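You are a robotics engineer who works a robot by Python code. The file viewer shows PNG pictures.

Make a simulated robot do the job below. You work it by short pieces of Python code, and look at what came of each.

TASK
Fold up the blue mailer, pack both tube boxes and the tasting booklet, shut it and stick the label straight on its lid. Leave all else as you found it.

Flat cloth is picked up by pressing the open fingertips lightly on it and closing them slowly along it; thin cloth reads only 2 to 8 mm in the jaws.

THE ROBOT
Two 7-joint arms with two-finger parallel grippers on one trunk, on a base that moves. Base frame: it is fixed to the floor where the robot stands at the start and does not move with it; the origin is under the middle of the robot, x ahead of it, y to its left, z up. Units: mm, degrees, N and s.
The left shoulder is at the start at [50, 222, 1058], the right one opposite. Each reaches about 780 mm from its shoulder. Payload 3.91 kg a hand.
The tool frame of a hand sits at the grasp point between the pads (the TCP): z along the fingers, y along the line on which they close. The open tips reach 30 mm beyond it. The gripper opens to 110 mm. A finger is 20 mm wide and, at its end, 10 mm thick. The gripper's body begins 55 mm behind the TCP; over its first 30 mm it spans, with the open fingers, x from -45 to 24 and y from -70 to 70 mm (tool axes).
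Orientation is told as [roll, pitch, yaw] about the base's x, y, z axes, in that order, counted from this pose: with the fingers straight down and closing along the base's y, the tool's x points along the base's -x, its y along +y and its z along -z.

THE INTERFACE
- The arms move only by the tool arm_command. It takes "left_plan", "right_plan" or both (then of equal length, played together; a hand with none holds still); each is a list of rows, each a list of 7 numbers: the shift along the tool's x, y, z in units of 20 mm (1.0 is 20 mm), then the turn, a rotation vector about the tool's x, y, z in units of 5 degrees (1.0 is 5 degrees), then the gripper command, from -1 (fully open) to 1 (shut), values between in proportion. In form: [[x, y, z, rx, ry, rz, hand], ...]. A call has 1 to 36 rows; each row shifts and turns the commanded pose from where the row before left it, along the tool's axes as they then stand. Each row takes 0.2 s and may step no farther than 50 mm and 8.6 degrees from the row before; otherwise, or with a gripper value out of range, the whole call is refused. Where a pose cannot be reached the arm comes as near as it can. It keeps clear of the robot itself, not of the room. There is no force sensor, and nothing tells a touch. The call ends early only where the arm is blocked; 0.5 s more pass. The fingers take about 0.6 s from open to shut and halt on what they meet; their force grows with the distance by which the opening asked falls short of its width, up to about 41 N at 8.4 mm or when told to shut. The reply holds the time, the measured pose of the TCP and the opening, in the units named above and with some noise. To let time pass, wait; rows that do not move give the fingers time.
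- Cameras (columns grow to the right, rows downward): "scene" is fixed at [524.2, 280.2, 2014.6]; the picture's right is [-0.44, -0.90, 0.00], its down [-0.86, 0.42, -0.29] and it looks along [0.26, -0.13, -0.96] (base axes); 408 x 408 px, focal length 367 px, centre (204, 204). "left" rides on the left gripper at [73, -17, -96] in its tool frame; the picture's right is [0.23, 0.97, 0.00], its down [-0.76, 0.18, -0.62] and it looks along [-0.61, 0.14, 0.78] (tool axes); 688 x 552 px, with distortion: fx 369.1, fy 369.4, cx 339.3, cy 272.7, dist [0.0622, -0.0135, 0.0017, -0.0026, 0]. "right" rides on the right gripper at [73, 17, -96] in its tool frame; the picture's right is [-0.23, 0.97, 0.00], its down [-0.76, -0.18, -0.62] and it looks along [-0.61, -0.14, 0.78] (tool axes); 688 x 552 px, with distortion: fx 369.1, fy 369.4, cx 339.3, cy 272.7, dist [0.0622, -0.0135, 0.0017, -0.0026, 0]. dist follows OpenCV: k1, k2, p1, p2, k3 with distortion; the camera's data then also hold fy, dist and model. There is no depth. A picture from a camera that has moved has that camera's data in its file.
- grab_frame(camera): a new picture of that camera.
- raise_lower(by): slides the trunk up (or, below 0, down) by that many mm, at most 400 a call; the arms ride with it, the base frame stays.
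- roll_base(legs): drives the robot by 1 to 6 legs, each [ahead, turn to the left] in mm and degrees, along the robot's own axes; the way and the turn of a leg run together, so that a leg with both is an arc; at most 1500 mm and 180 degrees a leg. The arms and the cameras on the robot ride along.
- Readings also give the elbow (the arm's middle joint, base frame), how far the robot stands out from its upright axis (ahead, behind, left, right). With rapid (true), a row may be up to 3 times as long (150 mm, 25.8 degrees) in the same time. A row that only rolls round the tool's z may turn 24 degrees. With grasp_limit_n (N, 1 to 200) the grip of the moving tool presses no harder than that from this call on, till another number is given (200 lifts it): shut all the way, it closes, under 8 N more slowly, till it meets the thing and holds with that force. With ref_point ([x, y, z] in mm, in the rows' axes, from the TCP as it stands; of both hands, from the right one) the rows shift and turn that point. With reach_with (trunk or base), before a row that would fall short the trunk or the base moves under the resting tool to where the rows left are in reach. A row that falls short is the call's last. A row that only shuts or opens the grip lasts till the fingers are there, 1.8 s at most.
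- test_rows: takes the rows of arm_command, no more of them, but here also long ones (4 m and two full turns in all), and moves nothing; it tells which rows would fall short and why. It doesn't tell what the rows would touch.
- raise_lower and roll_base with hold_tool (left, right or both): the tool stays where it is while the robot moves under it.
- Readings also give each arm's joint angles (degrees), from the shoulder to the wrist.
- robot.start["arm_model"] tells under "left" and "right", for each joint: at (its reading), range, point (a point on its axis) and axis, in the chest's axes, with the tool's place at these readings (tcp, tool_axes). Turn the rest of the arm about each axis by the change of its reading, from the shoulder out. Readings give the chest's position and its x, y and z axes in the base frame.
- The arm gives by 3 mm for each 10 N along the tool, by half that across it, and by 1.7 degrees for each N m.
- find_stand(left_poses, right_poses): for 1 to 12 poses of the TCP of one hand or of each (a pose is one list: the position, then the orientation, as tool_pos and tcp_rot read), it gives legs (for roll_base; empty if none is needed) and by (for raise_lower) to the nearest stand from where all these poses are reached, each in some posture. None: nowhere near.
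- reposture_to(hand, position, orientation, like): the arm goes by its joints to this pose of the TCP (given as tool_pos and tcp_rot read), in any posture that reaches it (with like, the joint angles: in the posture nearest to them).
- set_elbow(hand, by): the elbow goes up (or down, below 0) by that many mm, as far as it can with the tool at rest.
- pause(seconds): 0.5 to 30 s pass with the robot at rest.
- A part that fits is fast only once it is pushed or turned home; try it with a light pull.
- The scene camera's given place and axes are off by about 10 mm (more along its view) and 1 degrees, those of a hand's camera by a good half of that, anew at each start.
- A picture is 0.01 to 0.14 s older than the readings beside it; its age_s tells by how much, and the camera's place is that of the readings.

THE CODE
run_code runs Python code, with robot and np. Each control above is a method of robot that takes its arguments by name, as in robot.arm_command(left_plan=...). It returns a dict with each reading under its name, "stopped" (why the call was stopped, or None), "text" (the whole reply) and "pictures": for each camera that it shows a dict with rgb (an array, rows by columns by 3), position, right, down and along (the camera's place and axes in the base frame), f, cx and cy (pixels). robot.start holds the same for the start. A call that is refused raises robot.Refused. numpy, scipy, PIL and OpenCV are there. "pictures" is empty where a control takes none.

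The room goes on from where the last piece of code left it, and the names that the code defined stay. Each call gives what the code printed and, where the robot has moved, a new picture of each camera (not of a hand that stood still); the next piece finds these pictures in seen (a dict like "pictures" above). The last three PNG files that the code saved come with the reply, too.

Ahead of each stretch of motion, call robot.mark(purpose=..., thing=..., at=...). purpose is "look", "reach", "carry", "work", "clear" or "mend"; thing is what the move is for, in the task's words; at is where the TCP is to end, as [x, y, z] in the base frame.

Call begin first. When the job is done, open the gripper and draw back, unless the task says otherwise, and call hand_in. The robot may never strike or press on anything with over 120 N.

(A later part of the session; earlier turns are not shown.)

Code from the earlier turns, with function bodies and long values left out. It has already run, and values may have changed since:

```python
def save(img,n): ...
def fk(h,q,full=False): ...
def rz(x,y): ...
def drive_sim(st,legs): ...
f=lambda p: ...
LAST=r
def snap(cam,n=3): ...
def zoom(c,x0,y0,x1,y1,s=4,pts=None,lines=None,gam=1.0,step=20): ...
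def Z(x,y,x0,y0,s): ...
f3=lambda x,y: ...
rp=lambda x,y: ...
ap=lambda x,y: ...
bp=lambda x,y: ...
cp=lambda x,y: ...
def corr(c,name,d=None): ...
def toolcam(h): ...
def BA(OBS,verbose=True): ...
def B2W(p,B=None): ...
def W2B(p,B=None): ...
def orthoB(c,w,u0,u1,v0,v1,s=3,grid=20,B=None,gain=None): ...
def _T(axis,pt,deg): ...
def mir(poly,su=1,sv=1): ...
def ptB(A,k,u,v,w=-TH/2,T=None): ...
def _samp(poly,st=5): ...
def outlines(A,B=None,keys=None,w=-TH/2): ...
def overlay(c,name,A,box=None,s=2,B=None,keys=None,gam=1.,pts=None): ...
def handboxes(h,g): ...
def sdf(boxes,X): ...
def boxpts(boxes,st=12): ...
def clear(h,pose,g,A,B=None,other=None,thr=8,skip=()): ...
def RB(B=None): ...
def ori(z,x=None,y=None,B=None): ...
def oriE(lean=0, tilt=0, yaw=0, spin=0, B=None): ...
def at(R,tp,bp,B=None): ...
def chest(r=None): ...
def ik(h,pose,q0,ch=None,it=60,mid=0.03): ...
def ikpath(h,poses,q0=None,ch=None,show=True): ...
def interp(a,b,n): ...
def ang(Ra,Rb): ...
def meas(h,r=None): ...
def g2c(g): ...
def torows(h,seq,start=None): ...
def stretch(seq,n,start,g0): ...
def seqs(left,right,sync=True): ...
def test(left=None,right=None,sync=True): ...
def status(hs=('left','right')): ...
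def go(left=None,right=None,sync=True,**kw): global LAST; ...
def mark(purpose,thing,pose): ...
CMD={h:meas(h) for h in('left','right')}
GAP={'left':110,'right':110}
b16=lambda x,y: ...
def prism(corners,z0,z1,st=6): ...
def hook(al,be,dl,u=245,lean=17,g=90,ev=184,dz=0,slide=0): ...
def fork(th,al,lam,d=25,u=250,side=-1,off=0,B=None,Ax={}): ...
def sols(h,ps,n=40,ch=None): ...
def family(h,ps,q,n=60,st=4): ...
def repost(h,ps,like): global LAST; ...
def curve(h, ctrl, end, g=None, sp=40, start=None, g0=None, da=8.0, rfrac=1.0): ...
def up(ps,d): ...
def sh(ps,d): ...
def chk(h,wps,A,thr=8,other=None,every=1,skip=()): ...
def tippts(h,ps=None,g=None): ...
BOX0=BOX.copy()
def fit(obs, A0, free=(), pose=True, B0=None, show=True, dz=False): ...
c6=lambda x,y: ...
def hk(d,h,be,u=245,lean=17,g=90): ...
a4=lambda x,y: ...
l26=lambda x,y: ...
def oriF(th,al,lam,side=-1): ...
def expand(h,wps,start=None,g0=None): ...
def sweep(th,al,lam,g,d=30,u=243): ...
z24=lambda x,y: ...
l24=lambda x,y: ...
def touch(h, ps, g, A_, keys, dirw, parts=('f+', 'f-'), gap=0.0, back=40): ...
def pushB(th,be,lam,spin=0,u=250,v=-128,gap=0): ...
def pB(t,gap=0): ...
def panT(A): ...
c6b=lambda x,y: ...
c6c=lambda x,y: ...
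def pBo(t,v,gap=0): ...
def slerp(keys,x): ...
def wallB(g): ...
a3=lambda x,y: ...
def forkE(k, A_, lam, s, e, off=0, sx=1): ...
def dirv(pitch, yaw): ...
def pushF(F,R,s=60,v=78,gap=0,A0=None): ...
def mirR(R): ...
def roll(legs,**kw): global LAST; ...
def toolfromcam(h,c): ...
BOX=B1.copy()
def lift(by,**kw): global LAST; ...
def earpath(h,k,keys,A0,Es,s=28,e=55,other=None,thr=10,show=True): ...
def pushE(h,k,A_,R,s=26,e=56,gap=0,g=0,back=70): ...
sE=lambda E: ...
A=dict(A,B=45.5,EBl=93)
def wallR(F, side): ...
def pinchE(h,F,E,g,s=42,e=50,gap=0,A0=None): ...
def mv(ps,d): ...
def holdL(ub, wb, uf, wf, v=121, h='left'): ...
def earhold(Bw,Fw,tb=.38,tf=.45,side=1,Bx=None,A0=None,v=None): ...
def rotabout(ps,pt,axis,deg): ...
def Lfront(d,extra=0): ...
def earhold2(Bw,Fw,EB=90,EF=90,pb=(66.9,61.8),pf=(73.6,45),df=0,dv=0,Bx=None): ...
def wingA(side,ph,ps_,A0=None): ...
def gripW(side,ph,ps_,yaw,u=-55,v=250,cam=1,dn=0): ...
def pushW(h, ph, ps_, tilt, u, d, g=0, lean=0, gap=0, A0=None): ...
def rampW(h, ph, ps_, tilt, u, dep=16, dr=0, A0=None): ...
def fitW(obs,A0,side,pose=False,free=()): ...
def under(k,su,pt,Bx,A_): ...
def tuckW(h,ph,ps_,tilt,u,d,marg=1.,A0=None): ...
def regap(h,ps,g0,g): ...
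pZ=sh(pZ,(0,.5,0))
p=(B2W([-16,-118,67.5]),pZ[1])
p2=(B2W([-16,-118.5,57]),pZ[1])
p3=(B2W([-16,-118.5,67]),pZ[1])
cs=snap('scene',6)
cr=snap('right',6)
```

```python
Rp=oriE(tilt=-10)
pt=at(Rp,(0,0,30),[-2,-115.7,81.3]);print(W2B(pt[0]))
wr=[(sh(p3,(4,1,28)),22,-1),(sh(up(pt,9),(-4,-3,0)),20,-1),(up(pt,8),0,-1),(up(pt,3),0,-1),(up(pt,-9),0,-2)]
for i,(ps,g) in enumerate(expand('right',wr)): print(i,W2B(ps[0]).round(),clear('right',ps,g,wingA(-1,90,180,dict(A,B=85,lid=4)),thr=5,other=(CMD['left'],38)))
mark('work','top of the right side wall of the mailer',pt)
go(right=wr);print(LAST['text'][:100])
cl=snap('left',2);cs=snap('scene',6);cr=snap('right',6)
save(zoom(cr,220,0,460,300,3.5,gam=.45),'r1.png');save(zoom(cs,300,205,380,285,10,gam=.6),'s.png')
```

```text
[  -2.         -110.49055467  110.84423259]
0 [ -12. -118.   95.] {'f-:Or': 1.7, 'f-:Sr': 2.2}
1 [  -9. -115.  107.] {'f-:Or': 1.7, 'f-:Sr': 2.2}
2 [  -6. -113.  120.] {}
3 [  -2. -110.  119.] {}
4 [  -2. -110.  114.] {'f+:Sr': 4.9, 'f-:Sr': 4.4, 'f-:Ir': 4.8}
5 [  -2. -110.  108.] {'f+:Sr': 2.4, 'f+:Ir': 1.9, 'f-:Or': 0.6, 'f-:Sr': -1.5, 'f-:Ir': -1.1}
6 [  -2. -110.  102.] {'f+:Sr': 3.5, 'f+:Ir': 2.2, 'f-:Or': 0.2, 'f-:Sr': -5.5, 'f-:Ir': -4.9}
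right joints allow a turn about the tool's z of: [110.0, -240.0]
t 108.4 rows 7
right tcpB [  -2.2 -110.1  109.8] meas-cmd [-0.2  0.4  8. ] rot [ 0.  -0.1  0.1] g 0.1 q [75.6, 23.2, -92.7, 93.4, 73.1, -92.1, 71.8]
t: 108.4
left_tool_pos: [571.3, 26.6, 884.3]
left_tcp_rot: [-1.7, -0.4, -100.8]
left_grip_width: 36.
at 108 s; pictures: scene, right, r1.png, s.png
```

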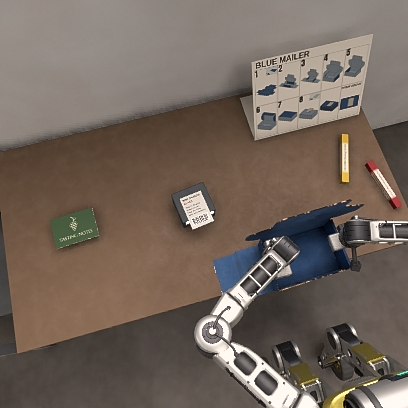

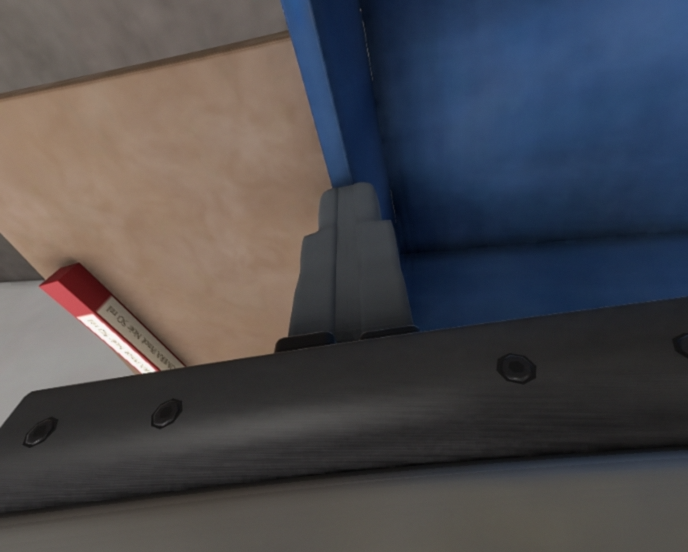

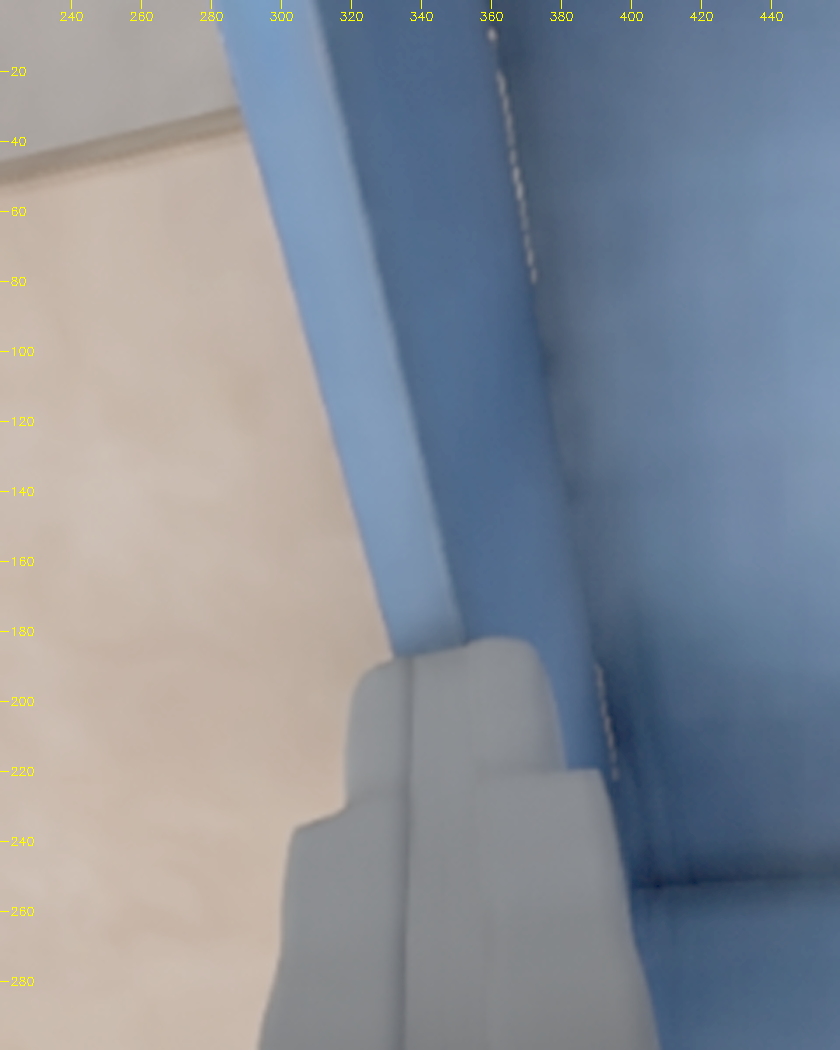

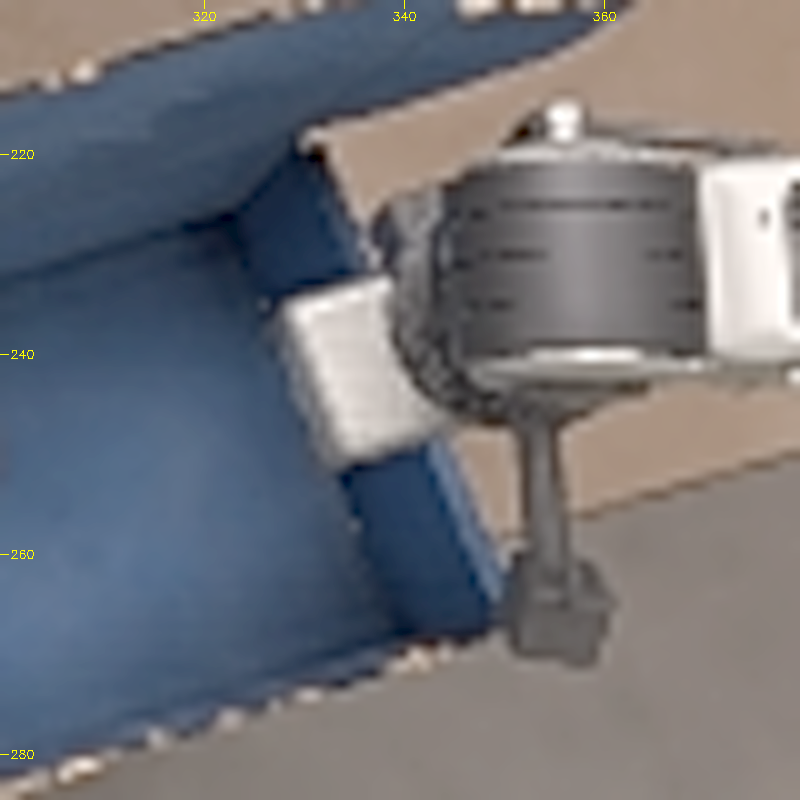

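```python
A=wingA(-1,90,180,dict(A,B=85,F=85,lid=4))
obsL=[('left',cl,'base',-79,122.6,(204.5,114.5)),('left',cl,'base',79,122.6,(488,172)),('left',cl,'base',-25.4,121.3,(306,138.5)),('left',cl,'base',-58.3,121.3,(246,125.5))]
obsR=[('right',cr,'base',-55,-116.9,(362,21)),('right',cr,'base',-30,-116.9,(372.5,80)),('right',cr,'base',30,-116.9,(390.5,190)),('right',cr,'base',55,-116.9,(395.5,222))]
obsS=[('scene',cs,'Il',73.6,287,(212.7,260.5))]
BL,AL=fit(obsL,A);BR,_=fit(obsR,A);B1,_=fit(obsL+obsR+obsS,A)
save(overlay(cl,'left',A,(0,0,688,400),1.6,gam=.6,B=B1),'l.png');save(overlay(cs,'scene',A,(200,165,408,325),5,B=B1),'s.png')
print('table edge at u',[W2B(B2W([-97,v0,0],BOX0),B1).round(1) for v0 in(-100,140,300)])
```

```text
box [556.59 -90.14 782.    -8.42] shift in box frame [1.5 4.6 0. ] {'B': 85.0, 'lid': 4.0, 'Dr': 9.8, 'EBr': 90.0, 'EBl': 89.2, 'F': 85.0, 'EFl': 93.6, 'EFr': 93.0, 'Or': 90.0, 'Sr': 90.0, 'Ir': 90.0} res [0.1 0.9 0.1 1.2]
box [556.82 -89.69 782.    -8.42] shift in box frame [1.6 5.  0. ] {'B': 85.0, 'lid': 4.0, 'Dr': 9.8, 'EBr': 90.0, 'EBl': 89.2, 'F': 85.0, 'EFl': 93.6, 'EFr': 93.0, 'Or': 90.0, 'Sr': 90.0, 'Ir': 90.0} res [3.7 0.5 2.  5.7]
box [556.72 -89.92 782.    -8.37] shift in box frame [1.6 4.8 0. ] {'B': 85.0, 'lid': 4.0, 'Dr': 9.8, 'EBr': 90.0, 'EBl': 89.2, 'F': 85.0, 'EFl': 93.6, 'EFr': 93.0, 'Or': 90.0, 'Sr': 90.0, 'Ir': 90.0} res [0.4 1.1 0.4 1.2 3.4 1.  2.1 5.8 0.6]
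table edge at u [array([ -55. , -128.2,    0. ]), array([-50.5, 111.7,   0. ]), array([-47.5, 271.7,   0. ])]
at 108 s; pictures: l.png, s.png
```

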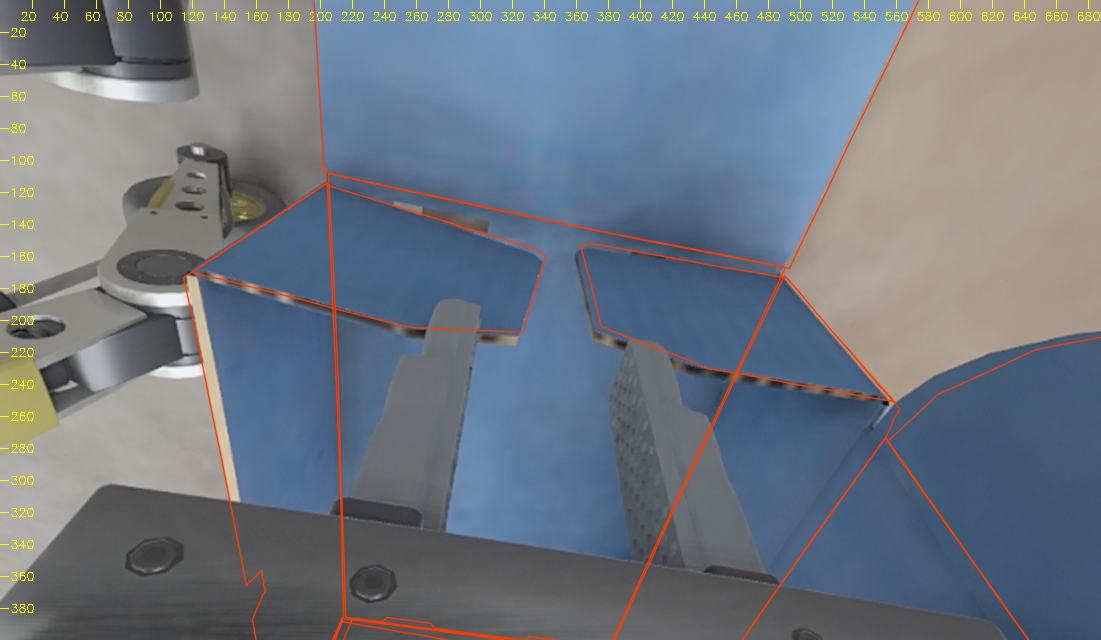

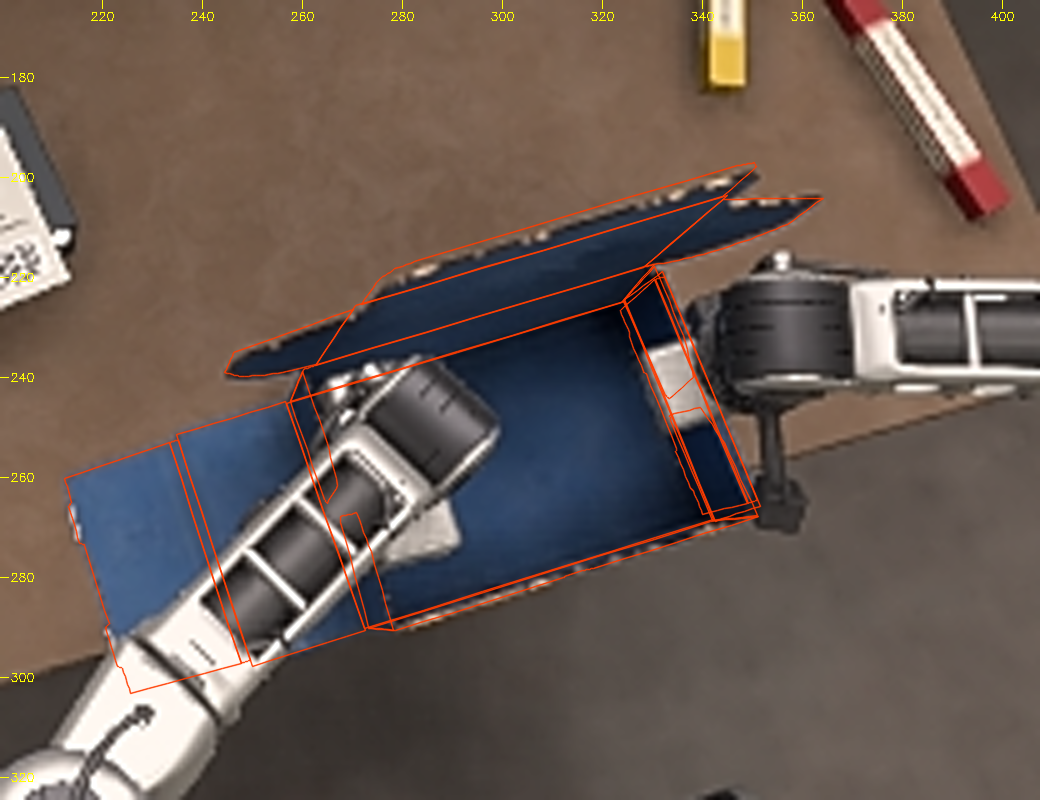

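```python
BOX[:]=B1
pre=sh(rampW('left',0,0,30,-65)[0],(0,13,0))
l1=sh(CMD['left'],(-2,0,24))
wl=[(l1,GAP['left'],-1)]+curve('left',[B2W([-20,180,135]),B2W([-66,328,125])],pre,0,sp=30,start=l1,rfrac=.92)
for i,(ps,g) in enumerate(expand('left',wl)): print('L',i,W2B(ps[0]).round(),clear('left',ps,g,A,thr=12))
test(left=wl)
```

```text
L 0 [ -5. 119. 119.] {}
L 1 [-10. 137. 122.] {}
L 2 [-15. 156. 124.] {}
L 3 [-21. 175. 125.] {}
L 4 [-26. 194. 124.] {}
L 5 [-31. 213. 121.] {}
L 6 [-37. 231. 117.] {}
L 7 [-42. 249. 111.] {}
L 8 [-48. 266. 103.] {}
L 9 [-53. 282.  93.] {}
L 10 [-57. 296.  79.] {}
L 11 [-61. 306.  63.] {}
L 12 [-63. 313.  45.] {}
L 13 [-65. 316.  25.] {'f+:Il': 9.5, 'f-:Il': 4.5}
L 14 [-65. 315.   6.] {'f-:Il': 8.2}
15 rows: every row is in reach
at 108 s; pictures: scene
```

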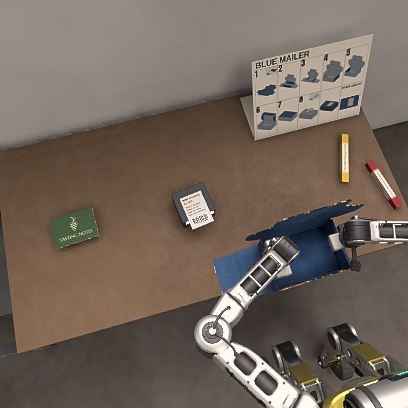

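```python
wl=[(l1,GAP['left'],-1)]+curve('left',[B2W([-20,180,135]),B2W([-66,336,125])],pre,0,sp=30,start=l1,rfrac=.92)
mark('reach','left wing of the mailer',pre)
go(left=wl)
cl=snap('left',2);cs=snap('scene',4);cr=snap('right',3)
save(overlay(cl,'left',A,(0,0,688,400),1.6,gam=.7),'l.png');save(overlay(cs,'scene',A,(200,165,408,325),5),'s.png');save(overlay(cr,'right',A,(0,0,688,400),1.6,gam=.6),'r.png')
```

```text
left joints allow a turn about the tool's z of: [170.0, -180.0]
t 112.4 rows 15
left tcpB [-65.1 313.8   6.7] meas-cmd [-0.1 -1.   1.1] rot [-0.3 -0.3  0.2] g 0.0 q [49.2, 70.9, -85.3, 87.5, 114.2, -50.6, -2.3]
at 112 s; pictures: scene, left, l.png, s.png, r.png
```

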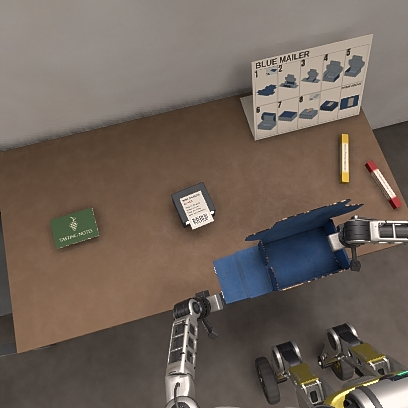

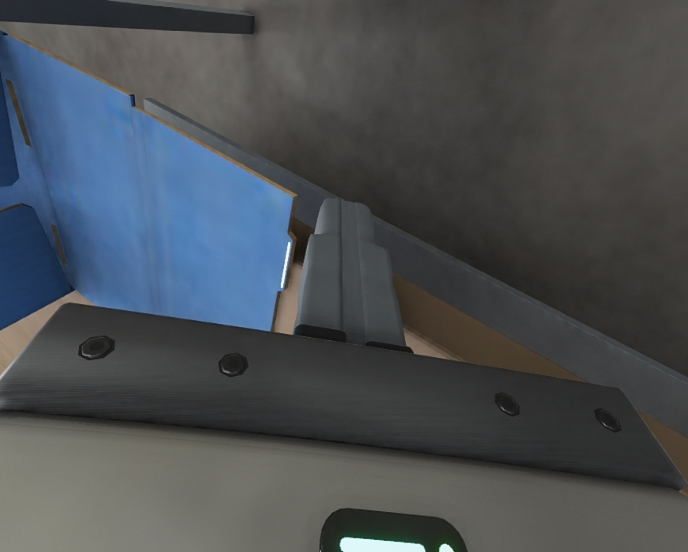

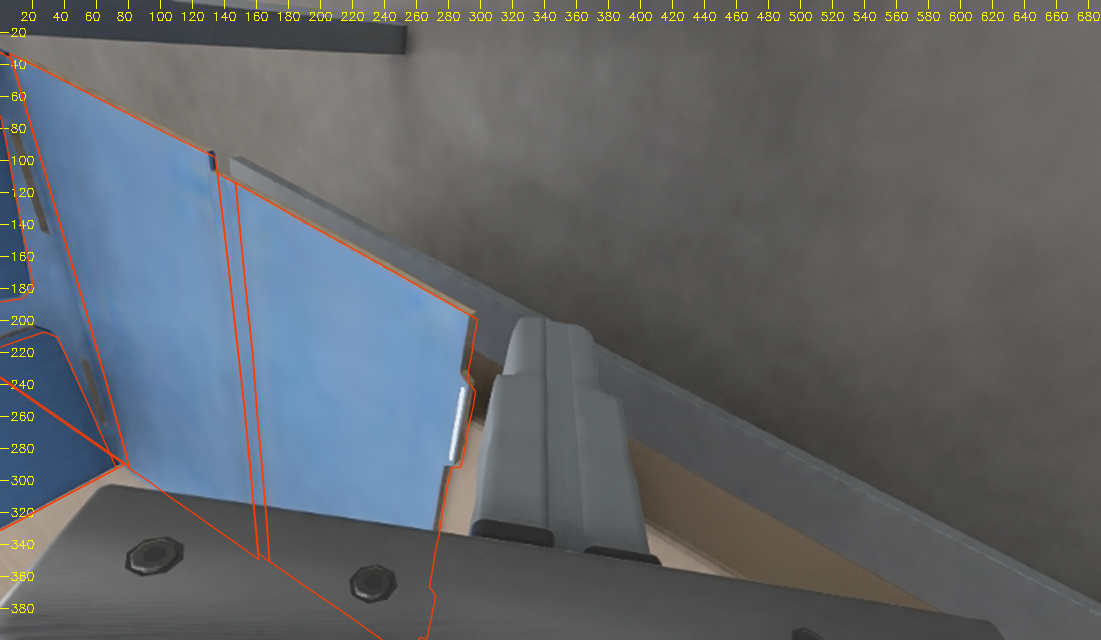

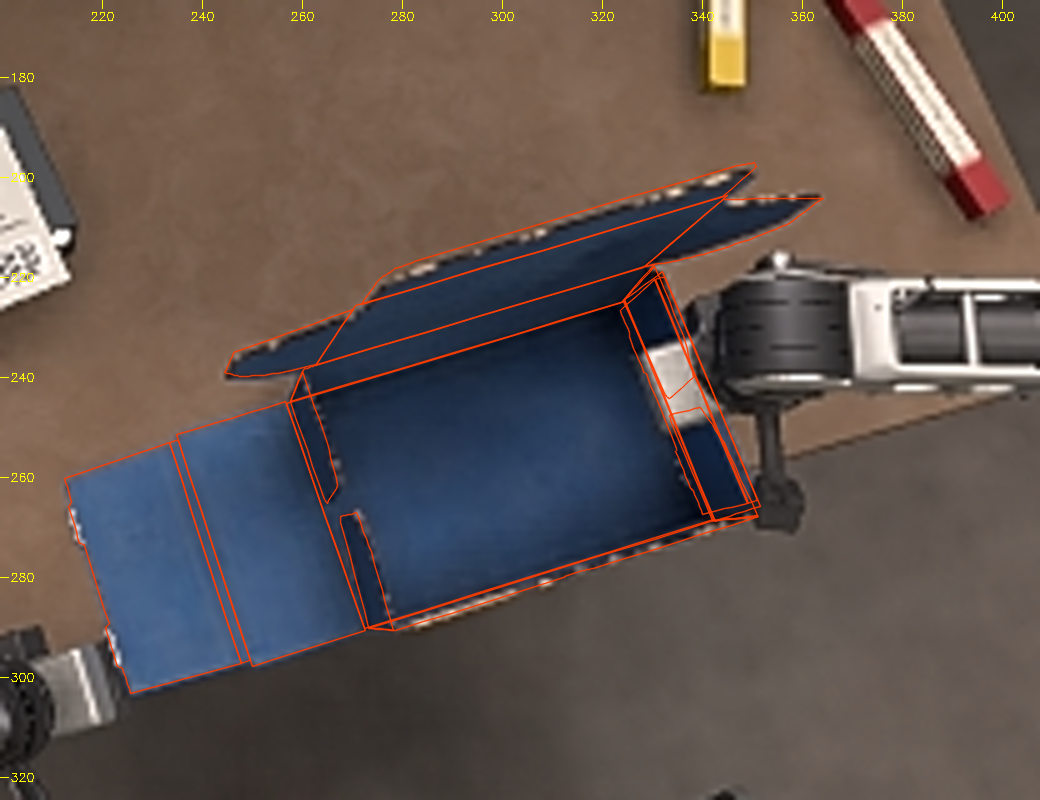

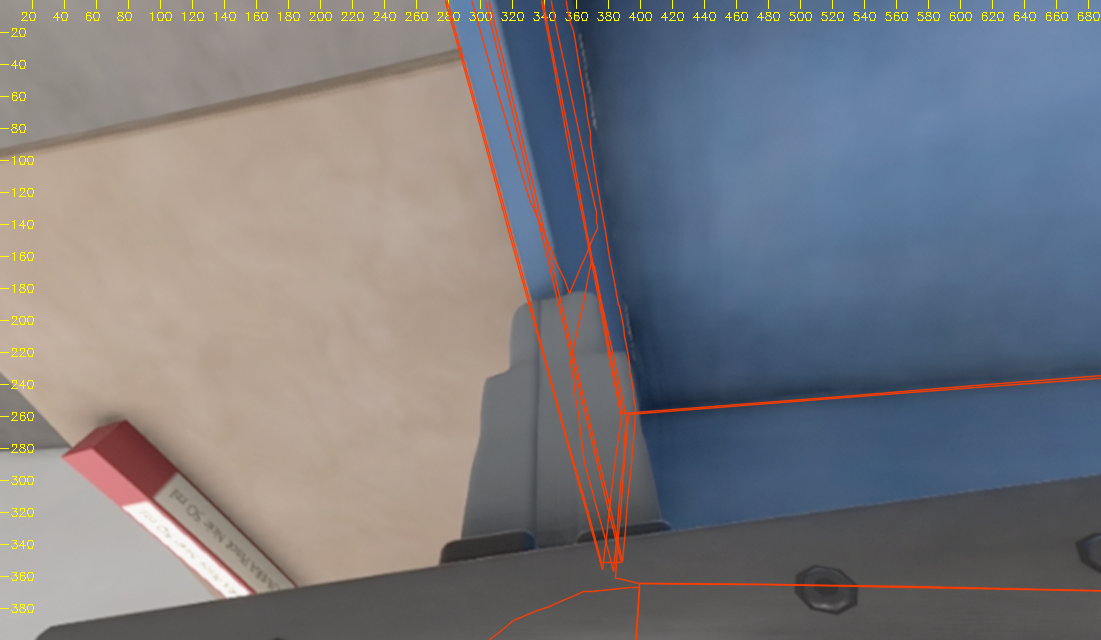

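```python
BOX[:3]=B2W([-.5,-.7,0]);BOX[2]=782
W1=[rampW('left',*a) for a in[(0,0,30,-65),(6,2,30,-65,16,.5),(14,5,30,-65,16,1),(24,8,30,-65,16,1),(36,12,30,-64,18,1)]]
gs=[0,22,46,66,66]
W2=[pushW('left',*a,g=g) for a,g in zip([(41,36,32,-60,56),(54,45,32,-53,52),(66,53,31,-46,49),(77,60,30,-39,48),(84,68,26,-33,49)],gs)]
wl=[(p,0,-1) for p,_ in W1]+[(p,g,-1) for (p,_),g in zip(W2,gs)]
for (p,A_),w in zip(W1+W2,wl): print(A_['Ol'],W2B(p[0]).round(),clear('left',p,w[1],A_,other=(CMD['right'],0),thr=15))
test(left=wl)
mark('work','left side wall of the mailer',W2[-1][0])
go(left=wl)
A_=wingA(1,90,56)
cl=snap('left',2);cs=snap('scene',3)
save(overlay(cl,'left',A_,(0,0,688,400),1.6,gam=.6),'l.png');save(overlay(cs,'scene',A_,(200,165,408,325),5),'s.png')
```

```text
0 [-65. 302.   6.] {'f+:Il': 5.9, 'f-:Il': -1.0}
6 [-65. 300.  25.] {'f+:Il': 5.9, 'f-:Il': -1.0}
14 [-65. 295.  51.] {'f+:Il': 6.1, 'f-:Il': -1.0}
24 [-65. 283.  81.] {'f+:Il': 7.0, 'f-:Il': -1.0}
36 [-64. 259. 111.] {'f+:Il': 8.1, 'f-:Il': -0.9}
41 [-60. 226. 133.] {'f+:Il': 7.7, 'f-:Il': 0.0}
54 [-53. 199. 139.] {'f-:Il': 0.0}
66 [-46. 175. 134.] {'f-:Il': 0.0}
77 [-39. 155. 124.] {'f-:Il': 0.0}
84 [-33. 135. 119.] {'f-:Il': 0.0}
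10 rows: every row is in reach
left joints allow a turn about the tool's z of: [220.0, -120.0]
t 114.9 rows 10
left tcpB [-33.  136.2 119. ] meas-cmd [0.  1.2 0.1] rot [-0.2 -0.2  0.1] g 65.7 q [69.3, 56.8, -87.6, 109.5, 91.4, -59.1, 48.2]
at 115 s; pictures: scene, left, l.png, s.png
```

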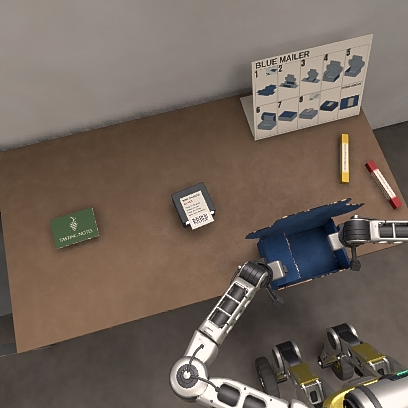

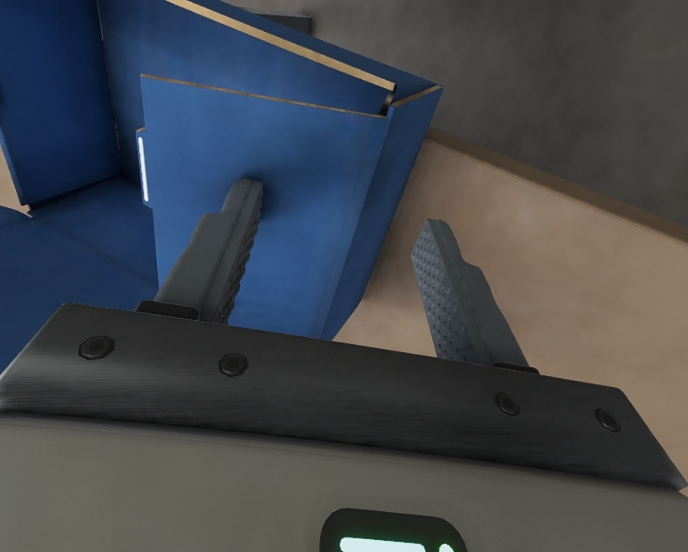

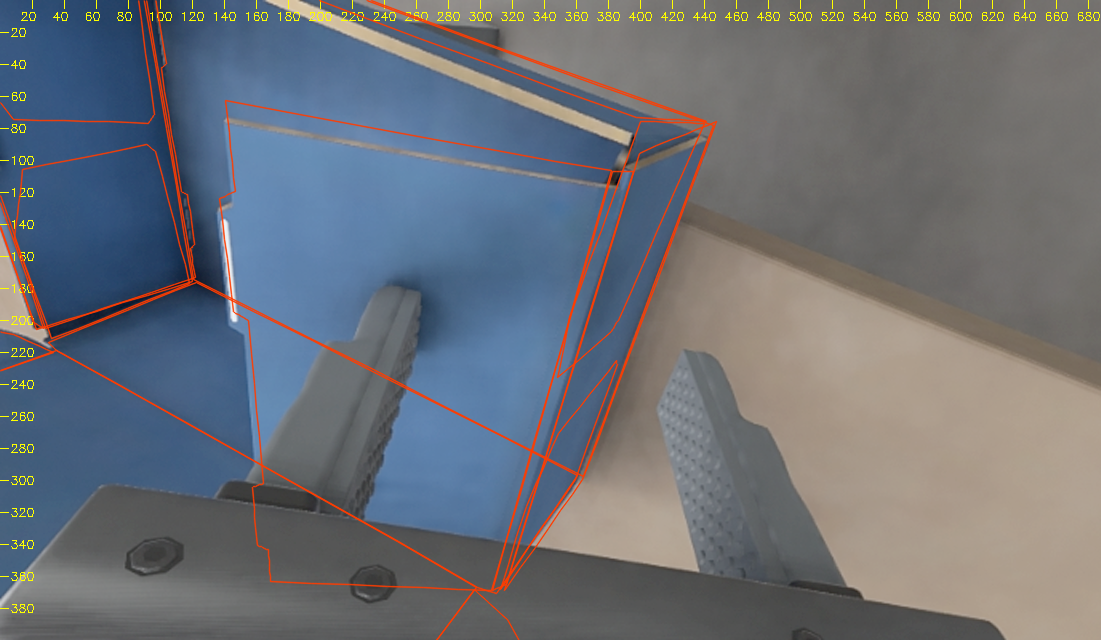

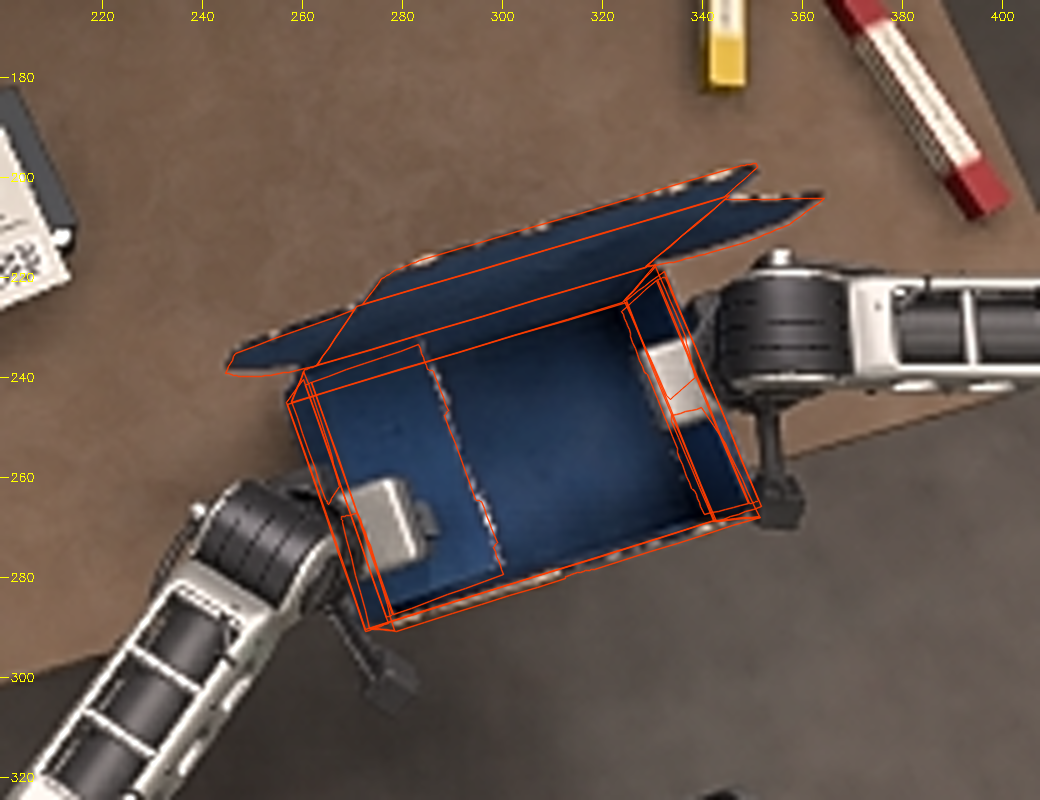

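```python
obsL=[('left',cl,'Ol',-80.4,125.3,(442.5,87),-2),('left',cl,'Ol',80.4,125.3,(361,300),-2),('left',cl,'Il',-73.6,287,(140.5,76),-2),('left',cl,'Il',-57,287,(144.5,128),-2),('left',cl,'Il',-27,287,(152,208),-2),('left',cl,'Sl',-76.5,204.7,(387,117),-2),('left',cl,'F',-157.7,122.6,(396,85),-2),('left',cl,'base',79,-117,(121,176.5))]
B1,A1=fitW(obsL,wingA(1,90,56),1,pose=True,free=['F'])
BOX[:]=B1;A['F']=A1['F']
W3=[tuckW('left',*a) for a in[(91,68,25,-29,42,8),(90.5,85,22,-25,43,3),(90,102,18,-22,44,1),(90,120,14,-19,46,.5),(90,138,9,-17,47,.5),(90,155,5,-15,48,.5),(90,167,2,-14,47,0),(90,179,0,-14,47,0)]]
gs=[60,54,50,45,39,28,18.5]
wl=[(regap('left',p,g0,g),g,-1) for (p,g0,_),g in zip(W3,gs)]
for (p,g0,A_),w in zip(W3,wl): print(A_['Sl']*2,W2B(w[0][0]).round(1),g0,clear('left',w[0],w[1],A_,other=(CMD['right'],0),thr=5))
pZ=W3[7][0];print(W2B(pZ[0]))
wl+=[(sh(pZ,(0,-1,3)),12,-1),(sh(pZ,(0,.3,4)),6,-1),(sh(pZ,(0,.3,4)),6,-2)]
test(left=wl)
```

```text
box [557.71 -92.42 782.    -9.64] shift in box frame [ 1.8 -1.6  0. ] {'B': 85.0, 'lid': 4.0, 'Dr': 9.8, 'EBr': 90.0, 'EBl': 89.2, 'F': 85.0, 'EFl': 93.6, 'EFr': 93.0, 'Or': 90.0, 'Sr': 90.0, 'Ir': 90.0, 'Ol': 92.2, 'Sl': -5.3, 'Il': 59.5} res [3.2 2.  1.3 1.7 0.3 1.  1.2 2.4]
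68.0 [-29.  125.6 113.2] 52.0 {'f-:Il': 0.0}
85.0 [-25.  118.1 105.4] 50.5 {'f-:Il': 0.0}
102.0 [-22.  113.9  96.8] 48.5 {'f+:Ol': 1.8, 'f-:Il': 0.0}
120.0 [-19.  112.   84.1] 45.5 {'f+:Ol': -0.2, 'f-:Il': 0.0}
138.0 [-17.  112.5  75.6] 38.5 {'f+:Ol': 0.5, 'f-:Il': 0.0}
155.0 [-15.  115.1  67.3] 28.5 {'f+:Ol': -0.1, 'f+:Sl': 3.8, 'f-:Il': 0.0}
167.0 [-14.  117.7  64.6] 19.0 {'f+:Ol': -0.9, 'f+:Sl': 1.1, 'f-:Il': 0.0}
[-14.         121.70908972  62.06635772]
11 rows: every row is in reach
at 115 s; pictures: scene
```

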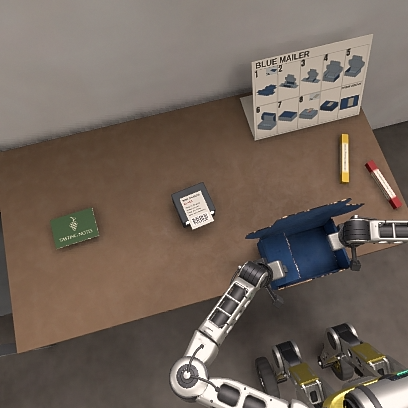

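```python
wl=wl[:6]+[(up(wl[6][0],2),18.5,-1),(sh(pZ,(0,-1.5,5.5)),12,-1),(sh(pZ,(0,0,6.5)),6,-1),(sh(pZ,(0,0,6.5)),6,-1)]
mark('work','left inner wall of the mailer',wl[-1][0])
go(left=wl)
A=wingA(1,90,180)
cl=snap('left',5);cs=snap('scene',3)
save(zoom(cl,200,0,480,300,3.5,gam=.5),'l1.png');save(overlay(cl,'left',A,(0,0,688,400),1.6,gam=.6),'l.png')
```

```text
left joints allow a turn about the tool's z of: [230.0, -110.0]
t 117.1 rows 10
left tcpB [-13.8 117.8  71.9] meas-cmd [ 0.2 -3.9  3.3] rot [-1.4 -0.2 -0.3] g 14.2 q [74.4, 37.6, -97.6, 99.3, 75.0, -74.1, 63.3]
at 117 s; pictures: scene, left, l1.png, l.png
```

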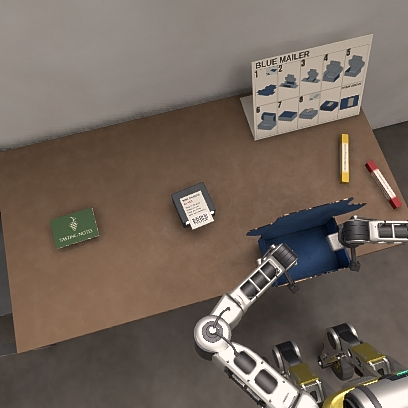

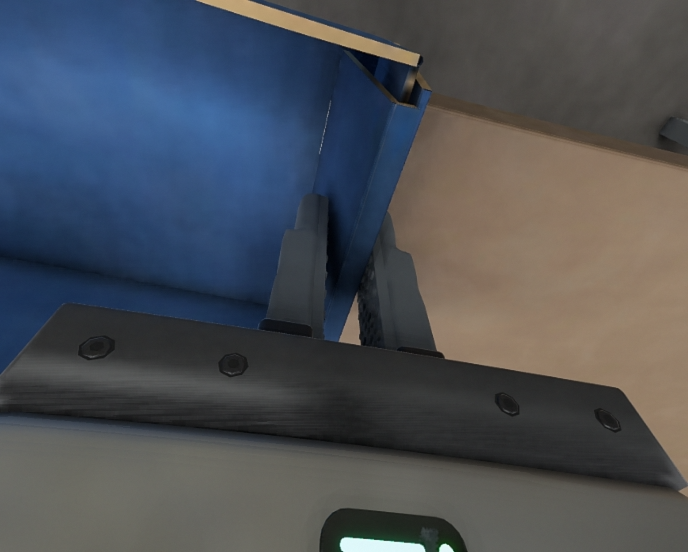

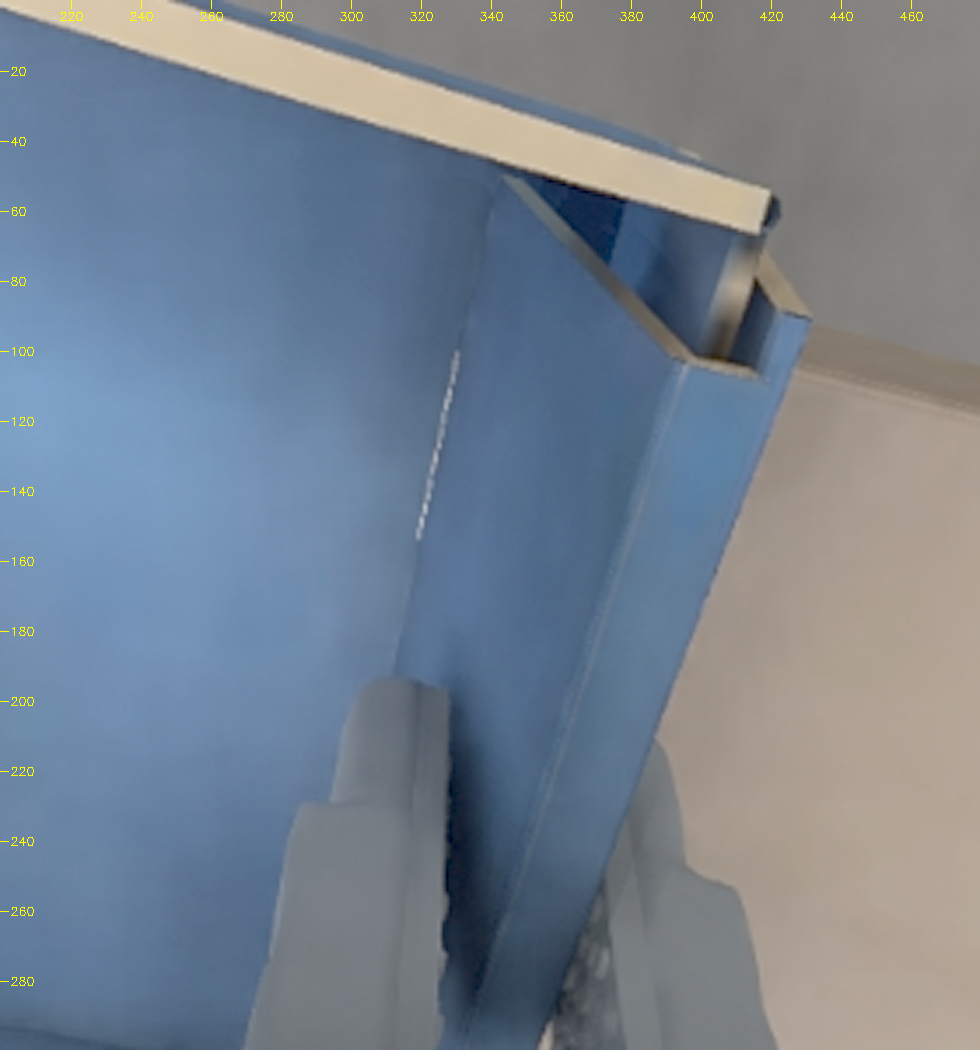

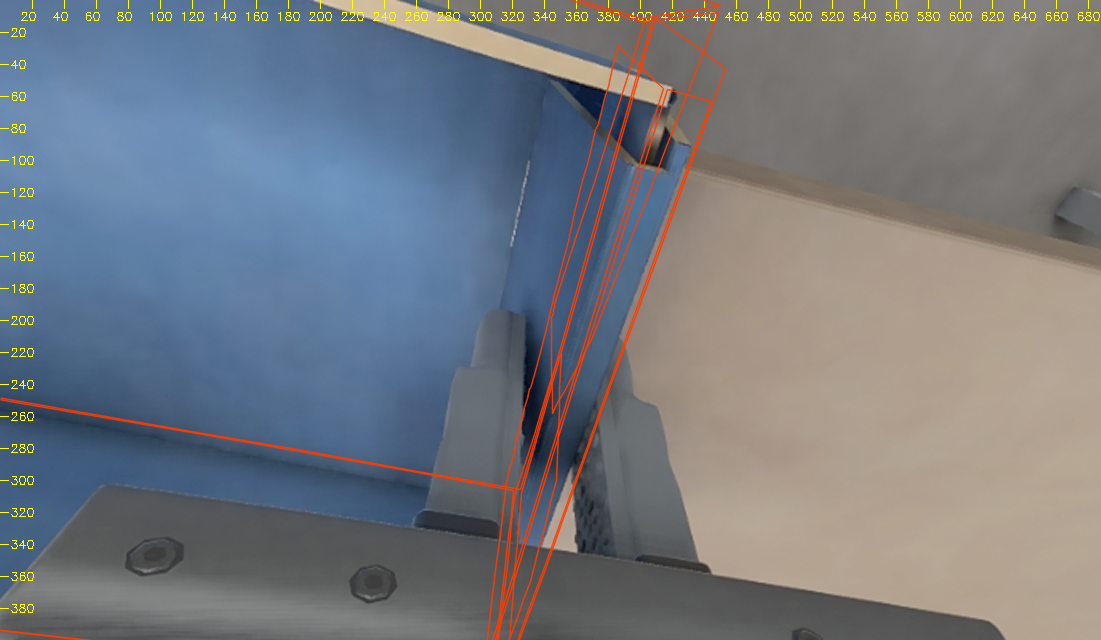

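```python
p=sh(pZ,(0,-1,12.5))
go(left=[(p,6,-2),(p,6,-1)])
cl=snap('left',5);cs=snap('scene',3)
save(zoom(cl,200,0,480,300,3.5,gam=.5),'l1.png')
```

```text
left joints allow a turn about the tool's z of: [230.0, -110.0]
t 118.0 rows 3
left tcpB [-13.4 120.5  74.3] meas-cmd [ 0.6 -0.2 -0.3] rot [ 0.2 -0.3 -0.2] g 8.9 q [75.0, 37.2, -97.9, 99.6, 74.6, -75.7, 64.1]
at 118 s; pictures: scene, left, l1.png
```

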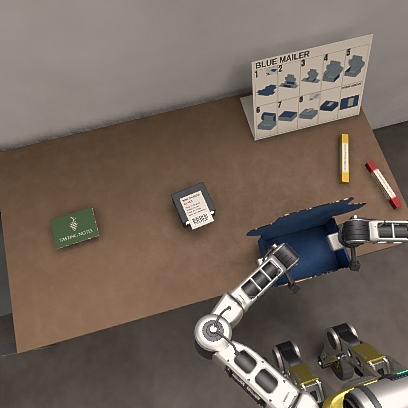

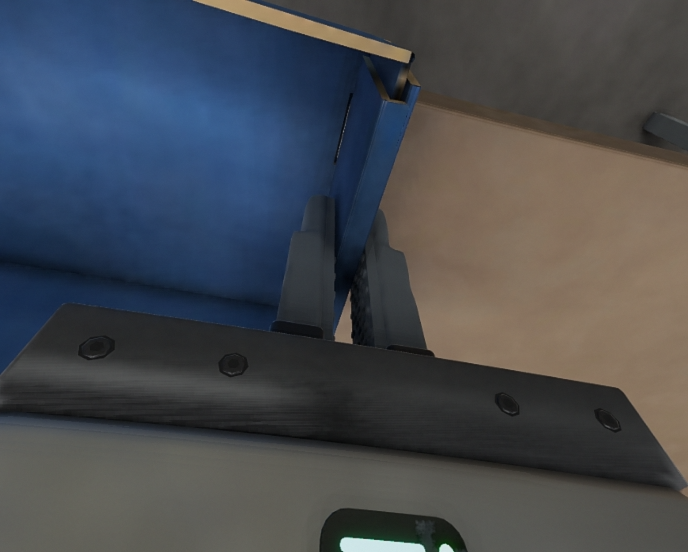

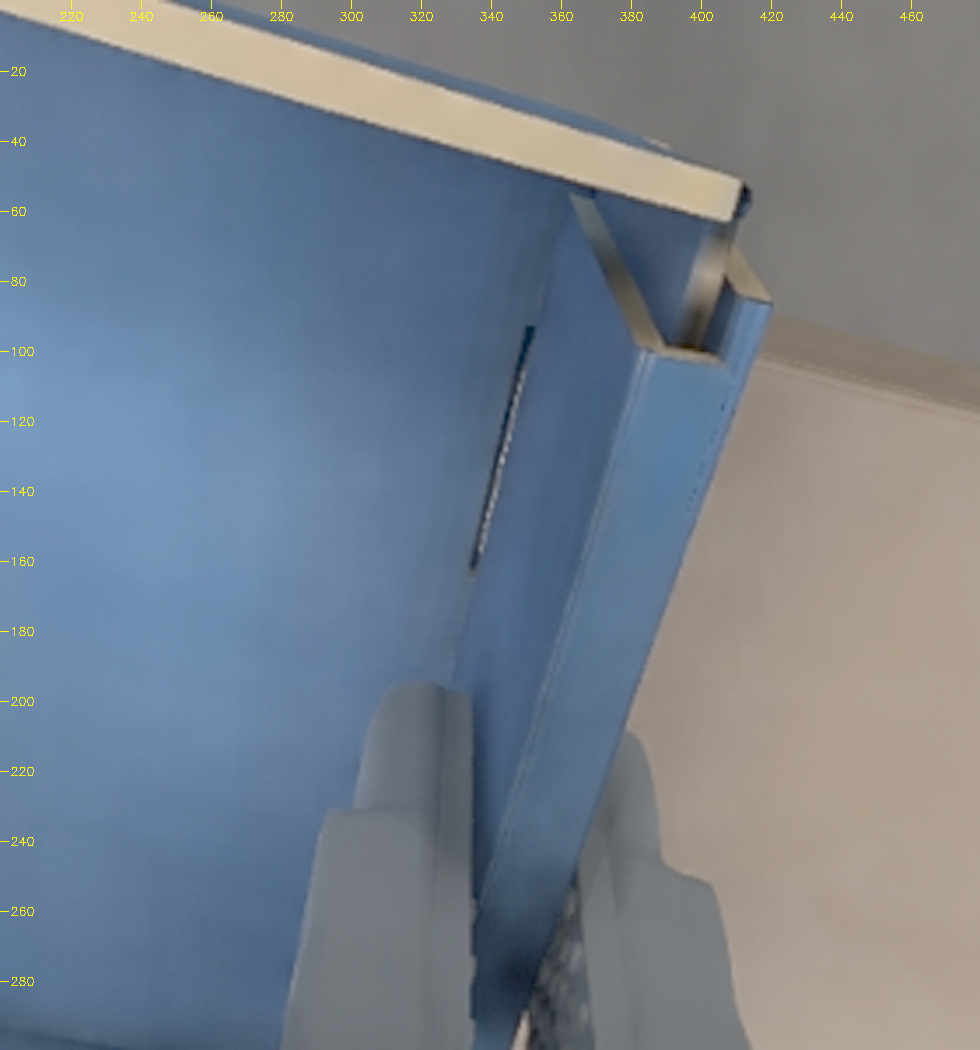

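```python
obsL=[('left',cl,'Ol',-80.4,204.7,(420,86),-2),('left',cl,'base',-58.3,116.7,(350,93)),('left',cl,'base',-25.4,116.7,(333.5,164)),('left',cl,'F',-157.7,122.6,(408,63))]
cr=snap('right',3);cs=snap('scene',4)
save(overlay(cr,'right',A,(0,0,688,400),1.6,gam=.6),'r.png')
B1,A1=fit(obsL+[('right',cr,'base',79,-117,(399,252))],A,free=['F'])
save(overlay(cs,'scene',A1,(200,165,408,325),5,B=B1),'s.png');save(zoom(cs,230,290,408,408,6,gam=.7),'s2.png')
print(W2B(B1[:3],BOX0),W2B([125.9,-49.8,782],BOX0))
print({k:v for k,v in robot.start.items() if k not in('pictures','arm_model','text')})
```

```text
box [565.98 -94.52 782.    -9.2 ] shift in box frame [ 8.5 -0.7  0. ] {'B': 85.0, 'lid': 4.0, 'Dr': 9.8, 'EBr': 90.0, 'EBl': 89.2, 'F': 85.8, 'EFl': 93.6, 'EFr': 93.0, 'Or': 90.0, 'Sr': 90.0, 'Ir': 90.0, 'Ol': 90.0, 'Sl': 90.0, 'Il': 90.0} res [ 0.4  1.2  0.7  0.3 15.8]
[-34.5539617   26.20140534   0.        ] [-476.01266621   -1.87121555    0.        ]
{'stopped': None, 't': 0.0, 'left_tool_pos': [349.1, 401.8, 917.2], 'left_tcp_rot': [-0.2, 0.0, 0.1], 'left_grip_width': 109.8, 'left_joint angles': [77.9, 86.1, -67.6, 114.0, -86.4, 99.7, -151.9], 'left_elbow': [88.4, 518.5, 1055.5], 'right_tool_pos': [396.8, -315.2, 928.4], 'right_tcp_rot': [0.1, 0.0, 0.0], 'right_grip_width': 109.8, 'right_joint angles': [-31.6, 126.6, 26.6, 110.9, 116.3, -70.6, 34.7], 'right_elbow': [162.5, -456.2, 1205.9], 'trunk travel left (down, up)': [-300.0, 182.0], 'robot x, y, heading': [1.0, 1.5, 0.2], 'stands out': [445.0, 293.0, 579.0, 530.0], 'chest position': [0.8, 0.3, 1058.7], 'chest axes': [[1.0, 0.0, 0.0], [0.0, 1.0, 0.0], [0.0, 0.0, 1.0]]}
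at 118 s; pictures: r.png, s.png, s2.png
```

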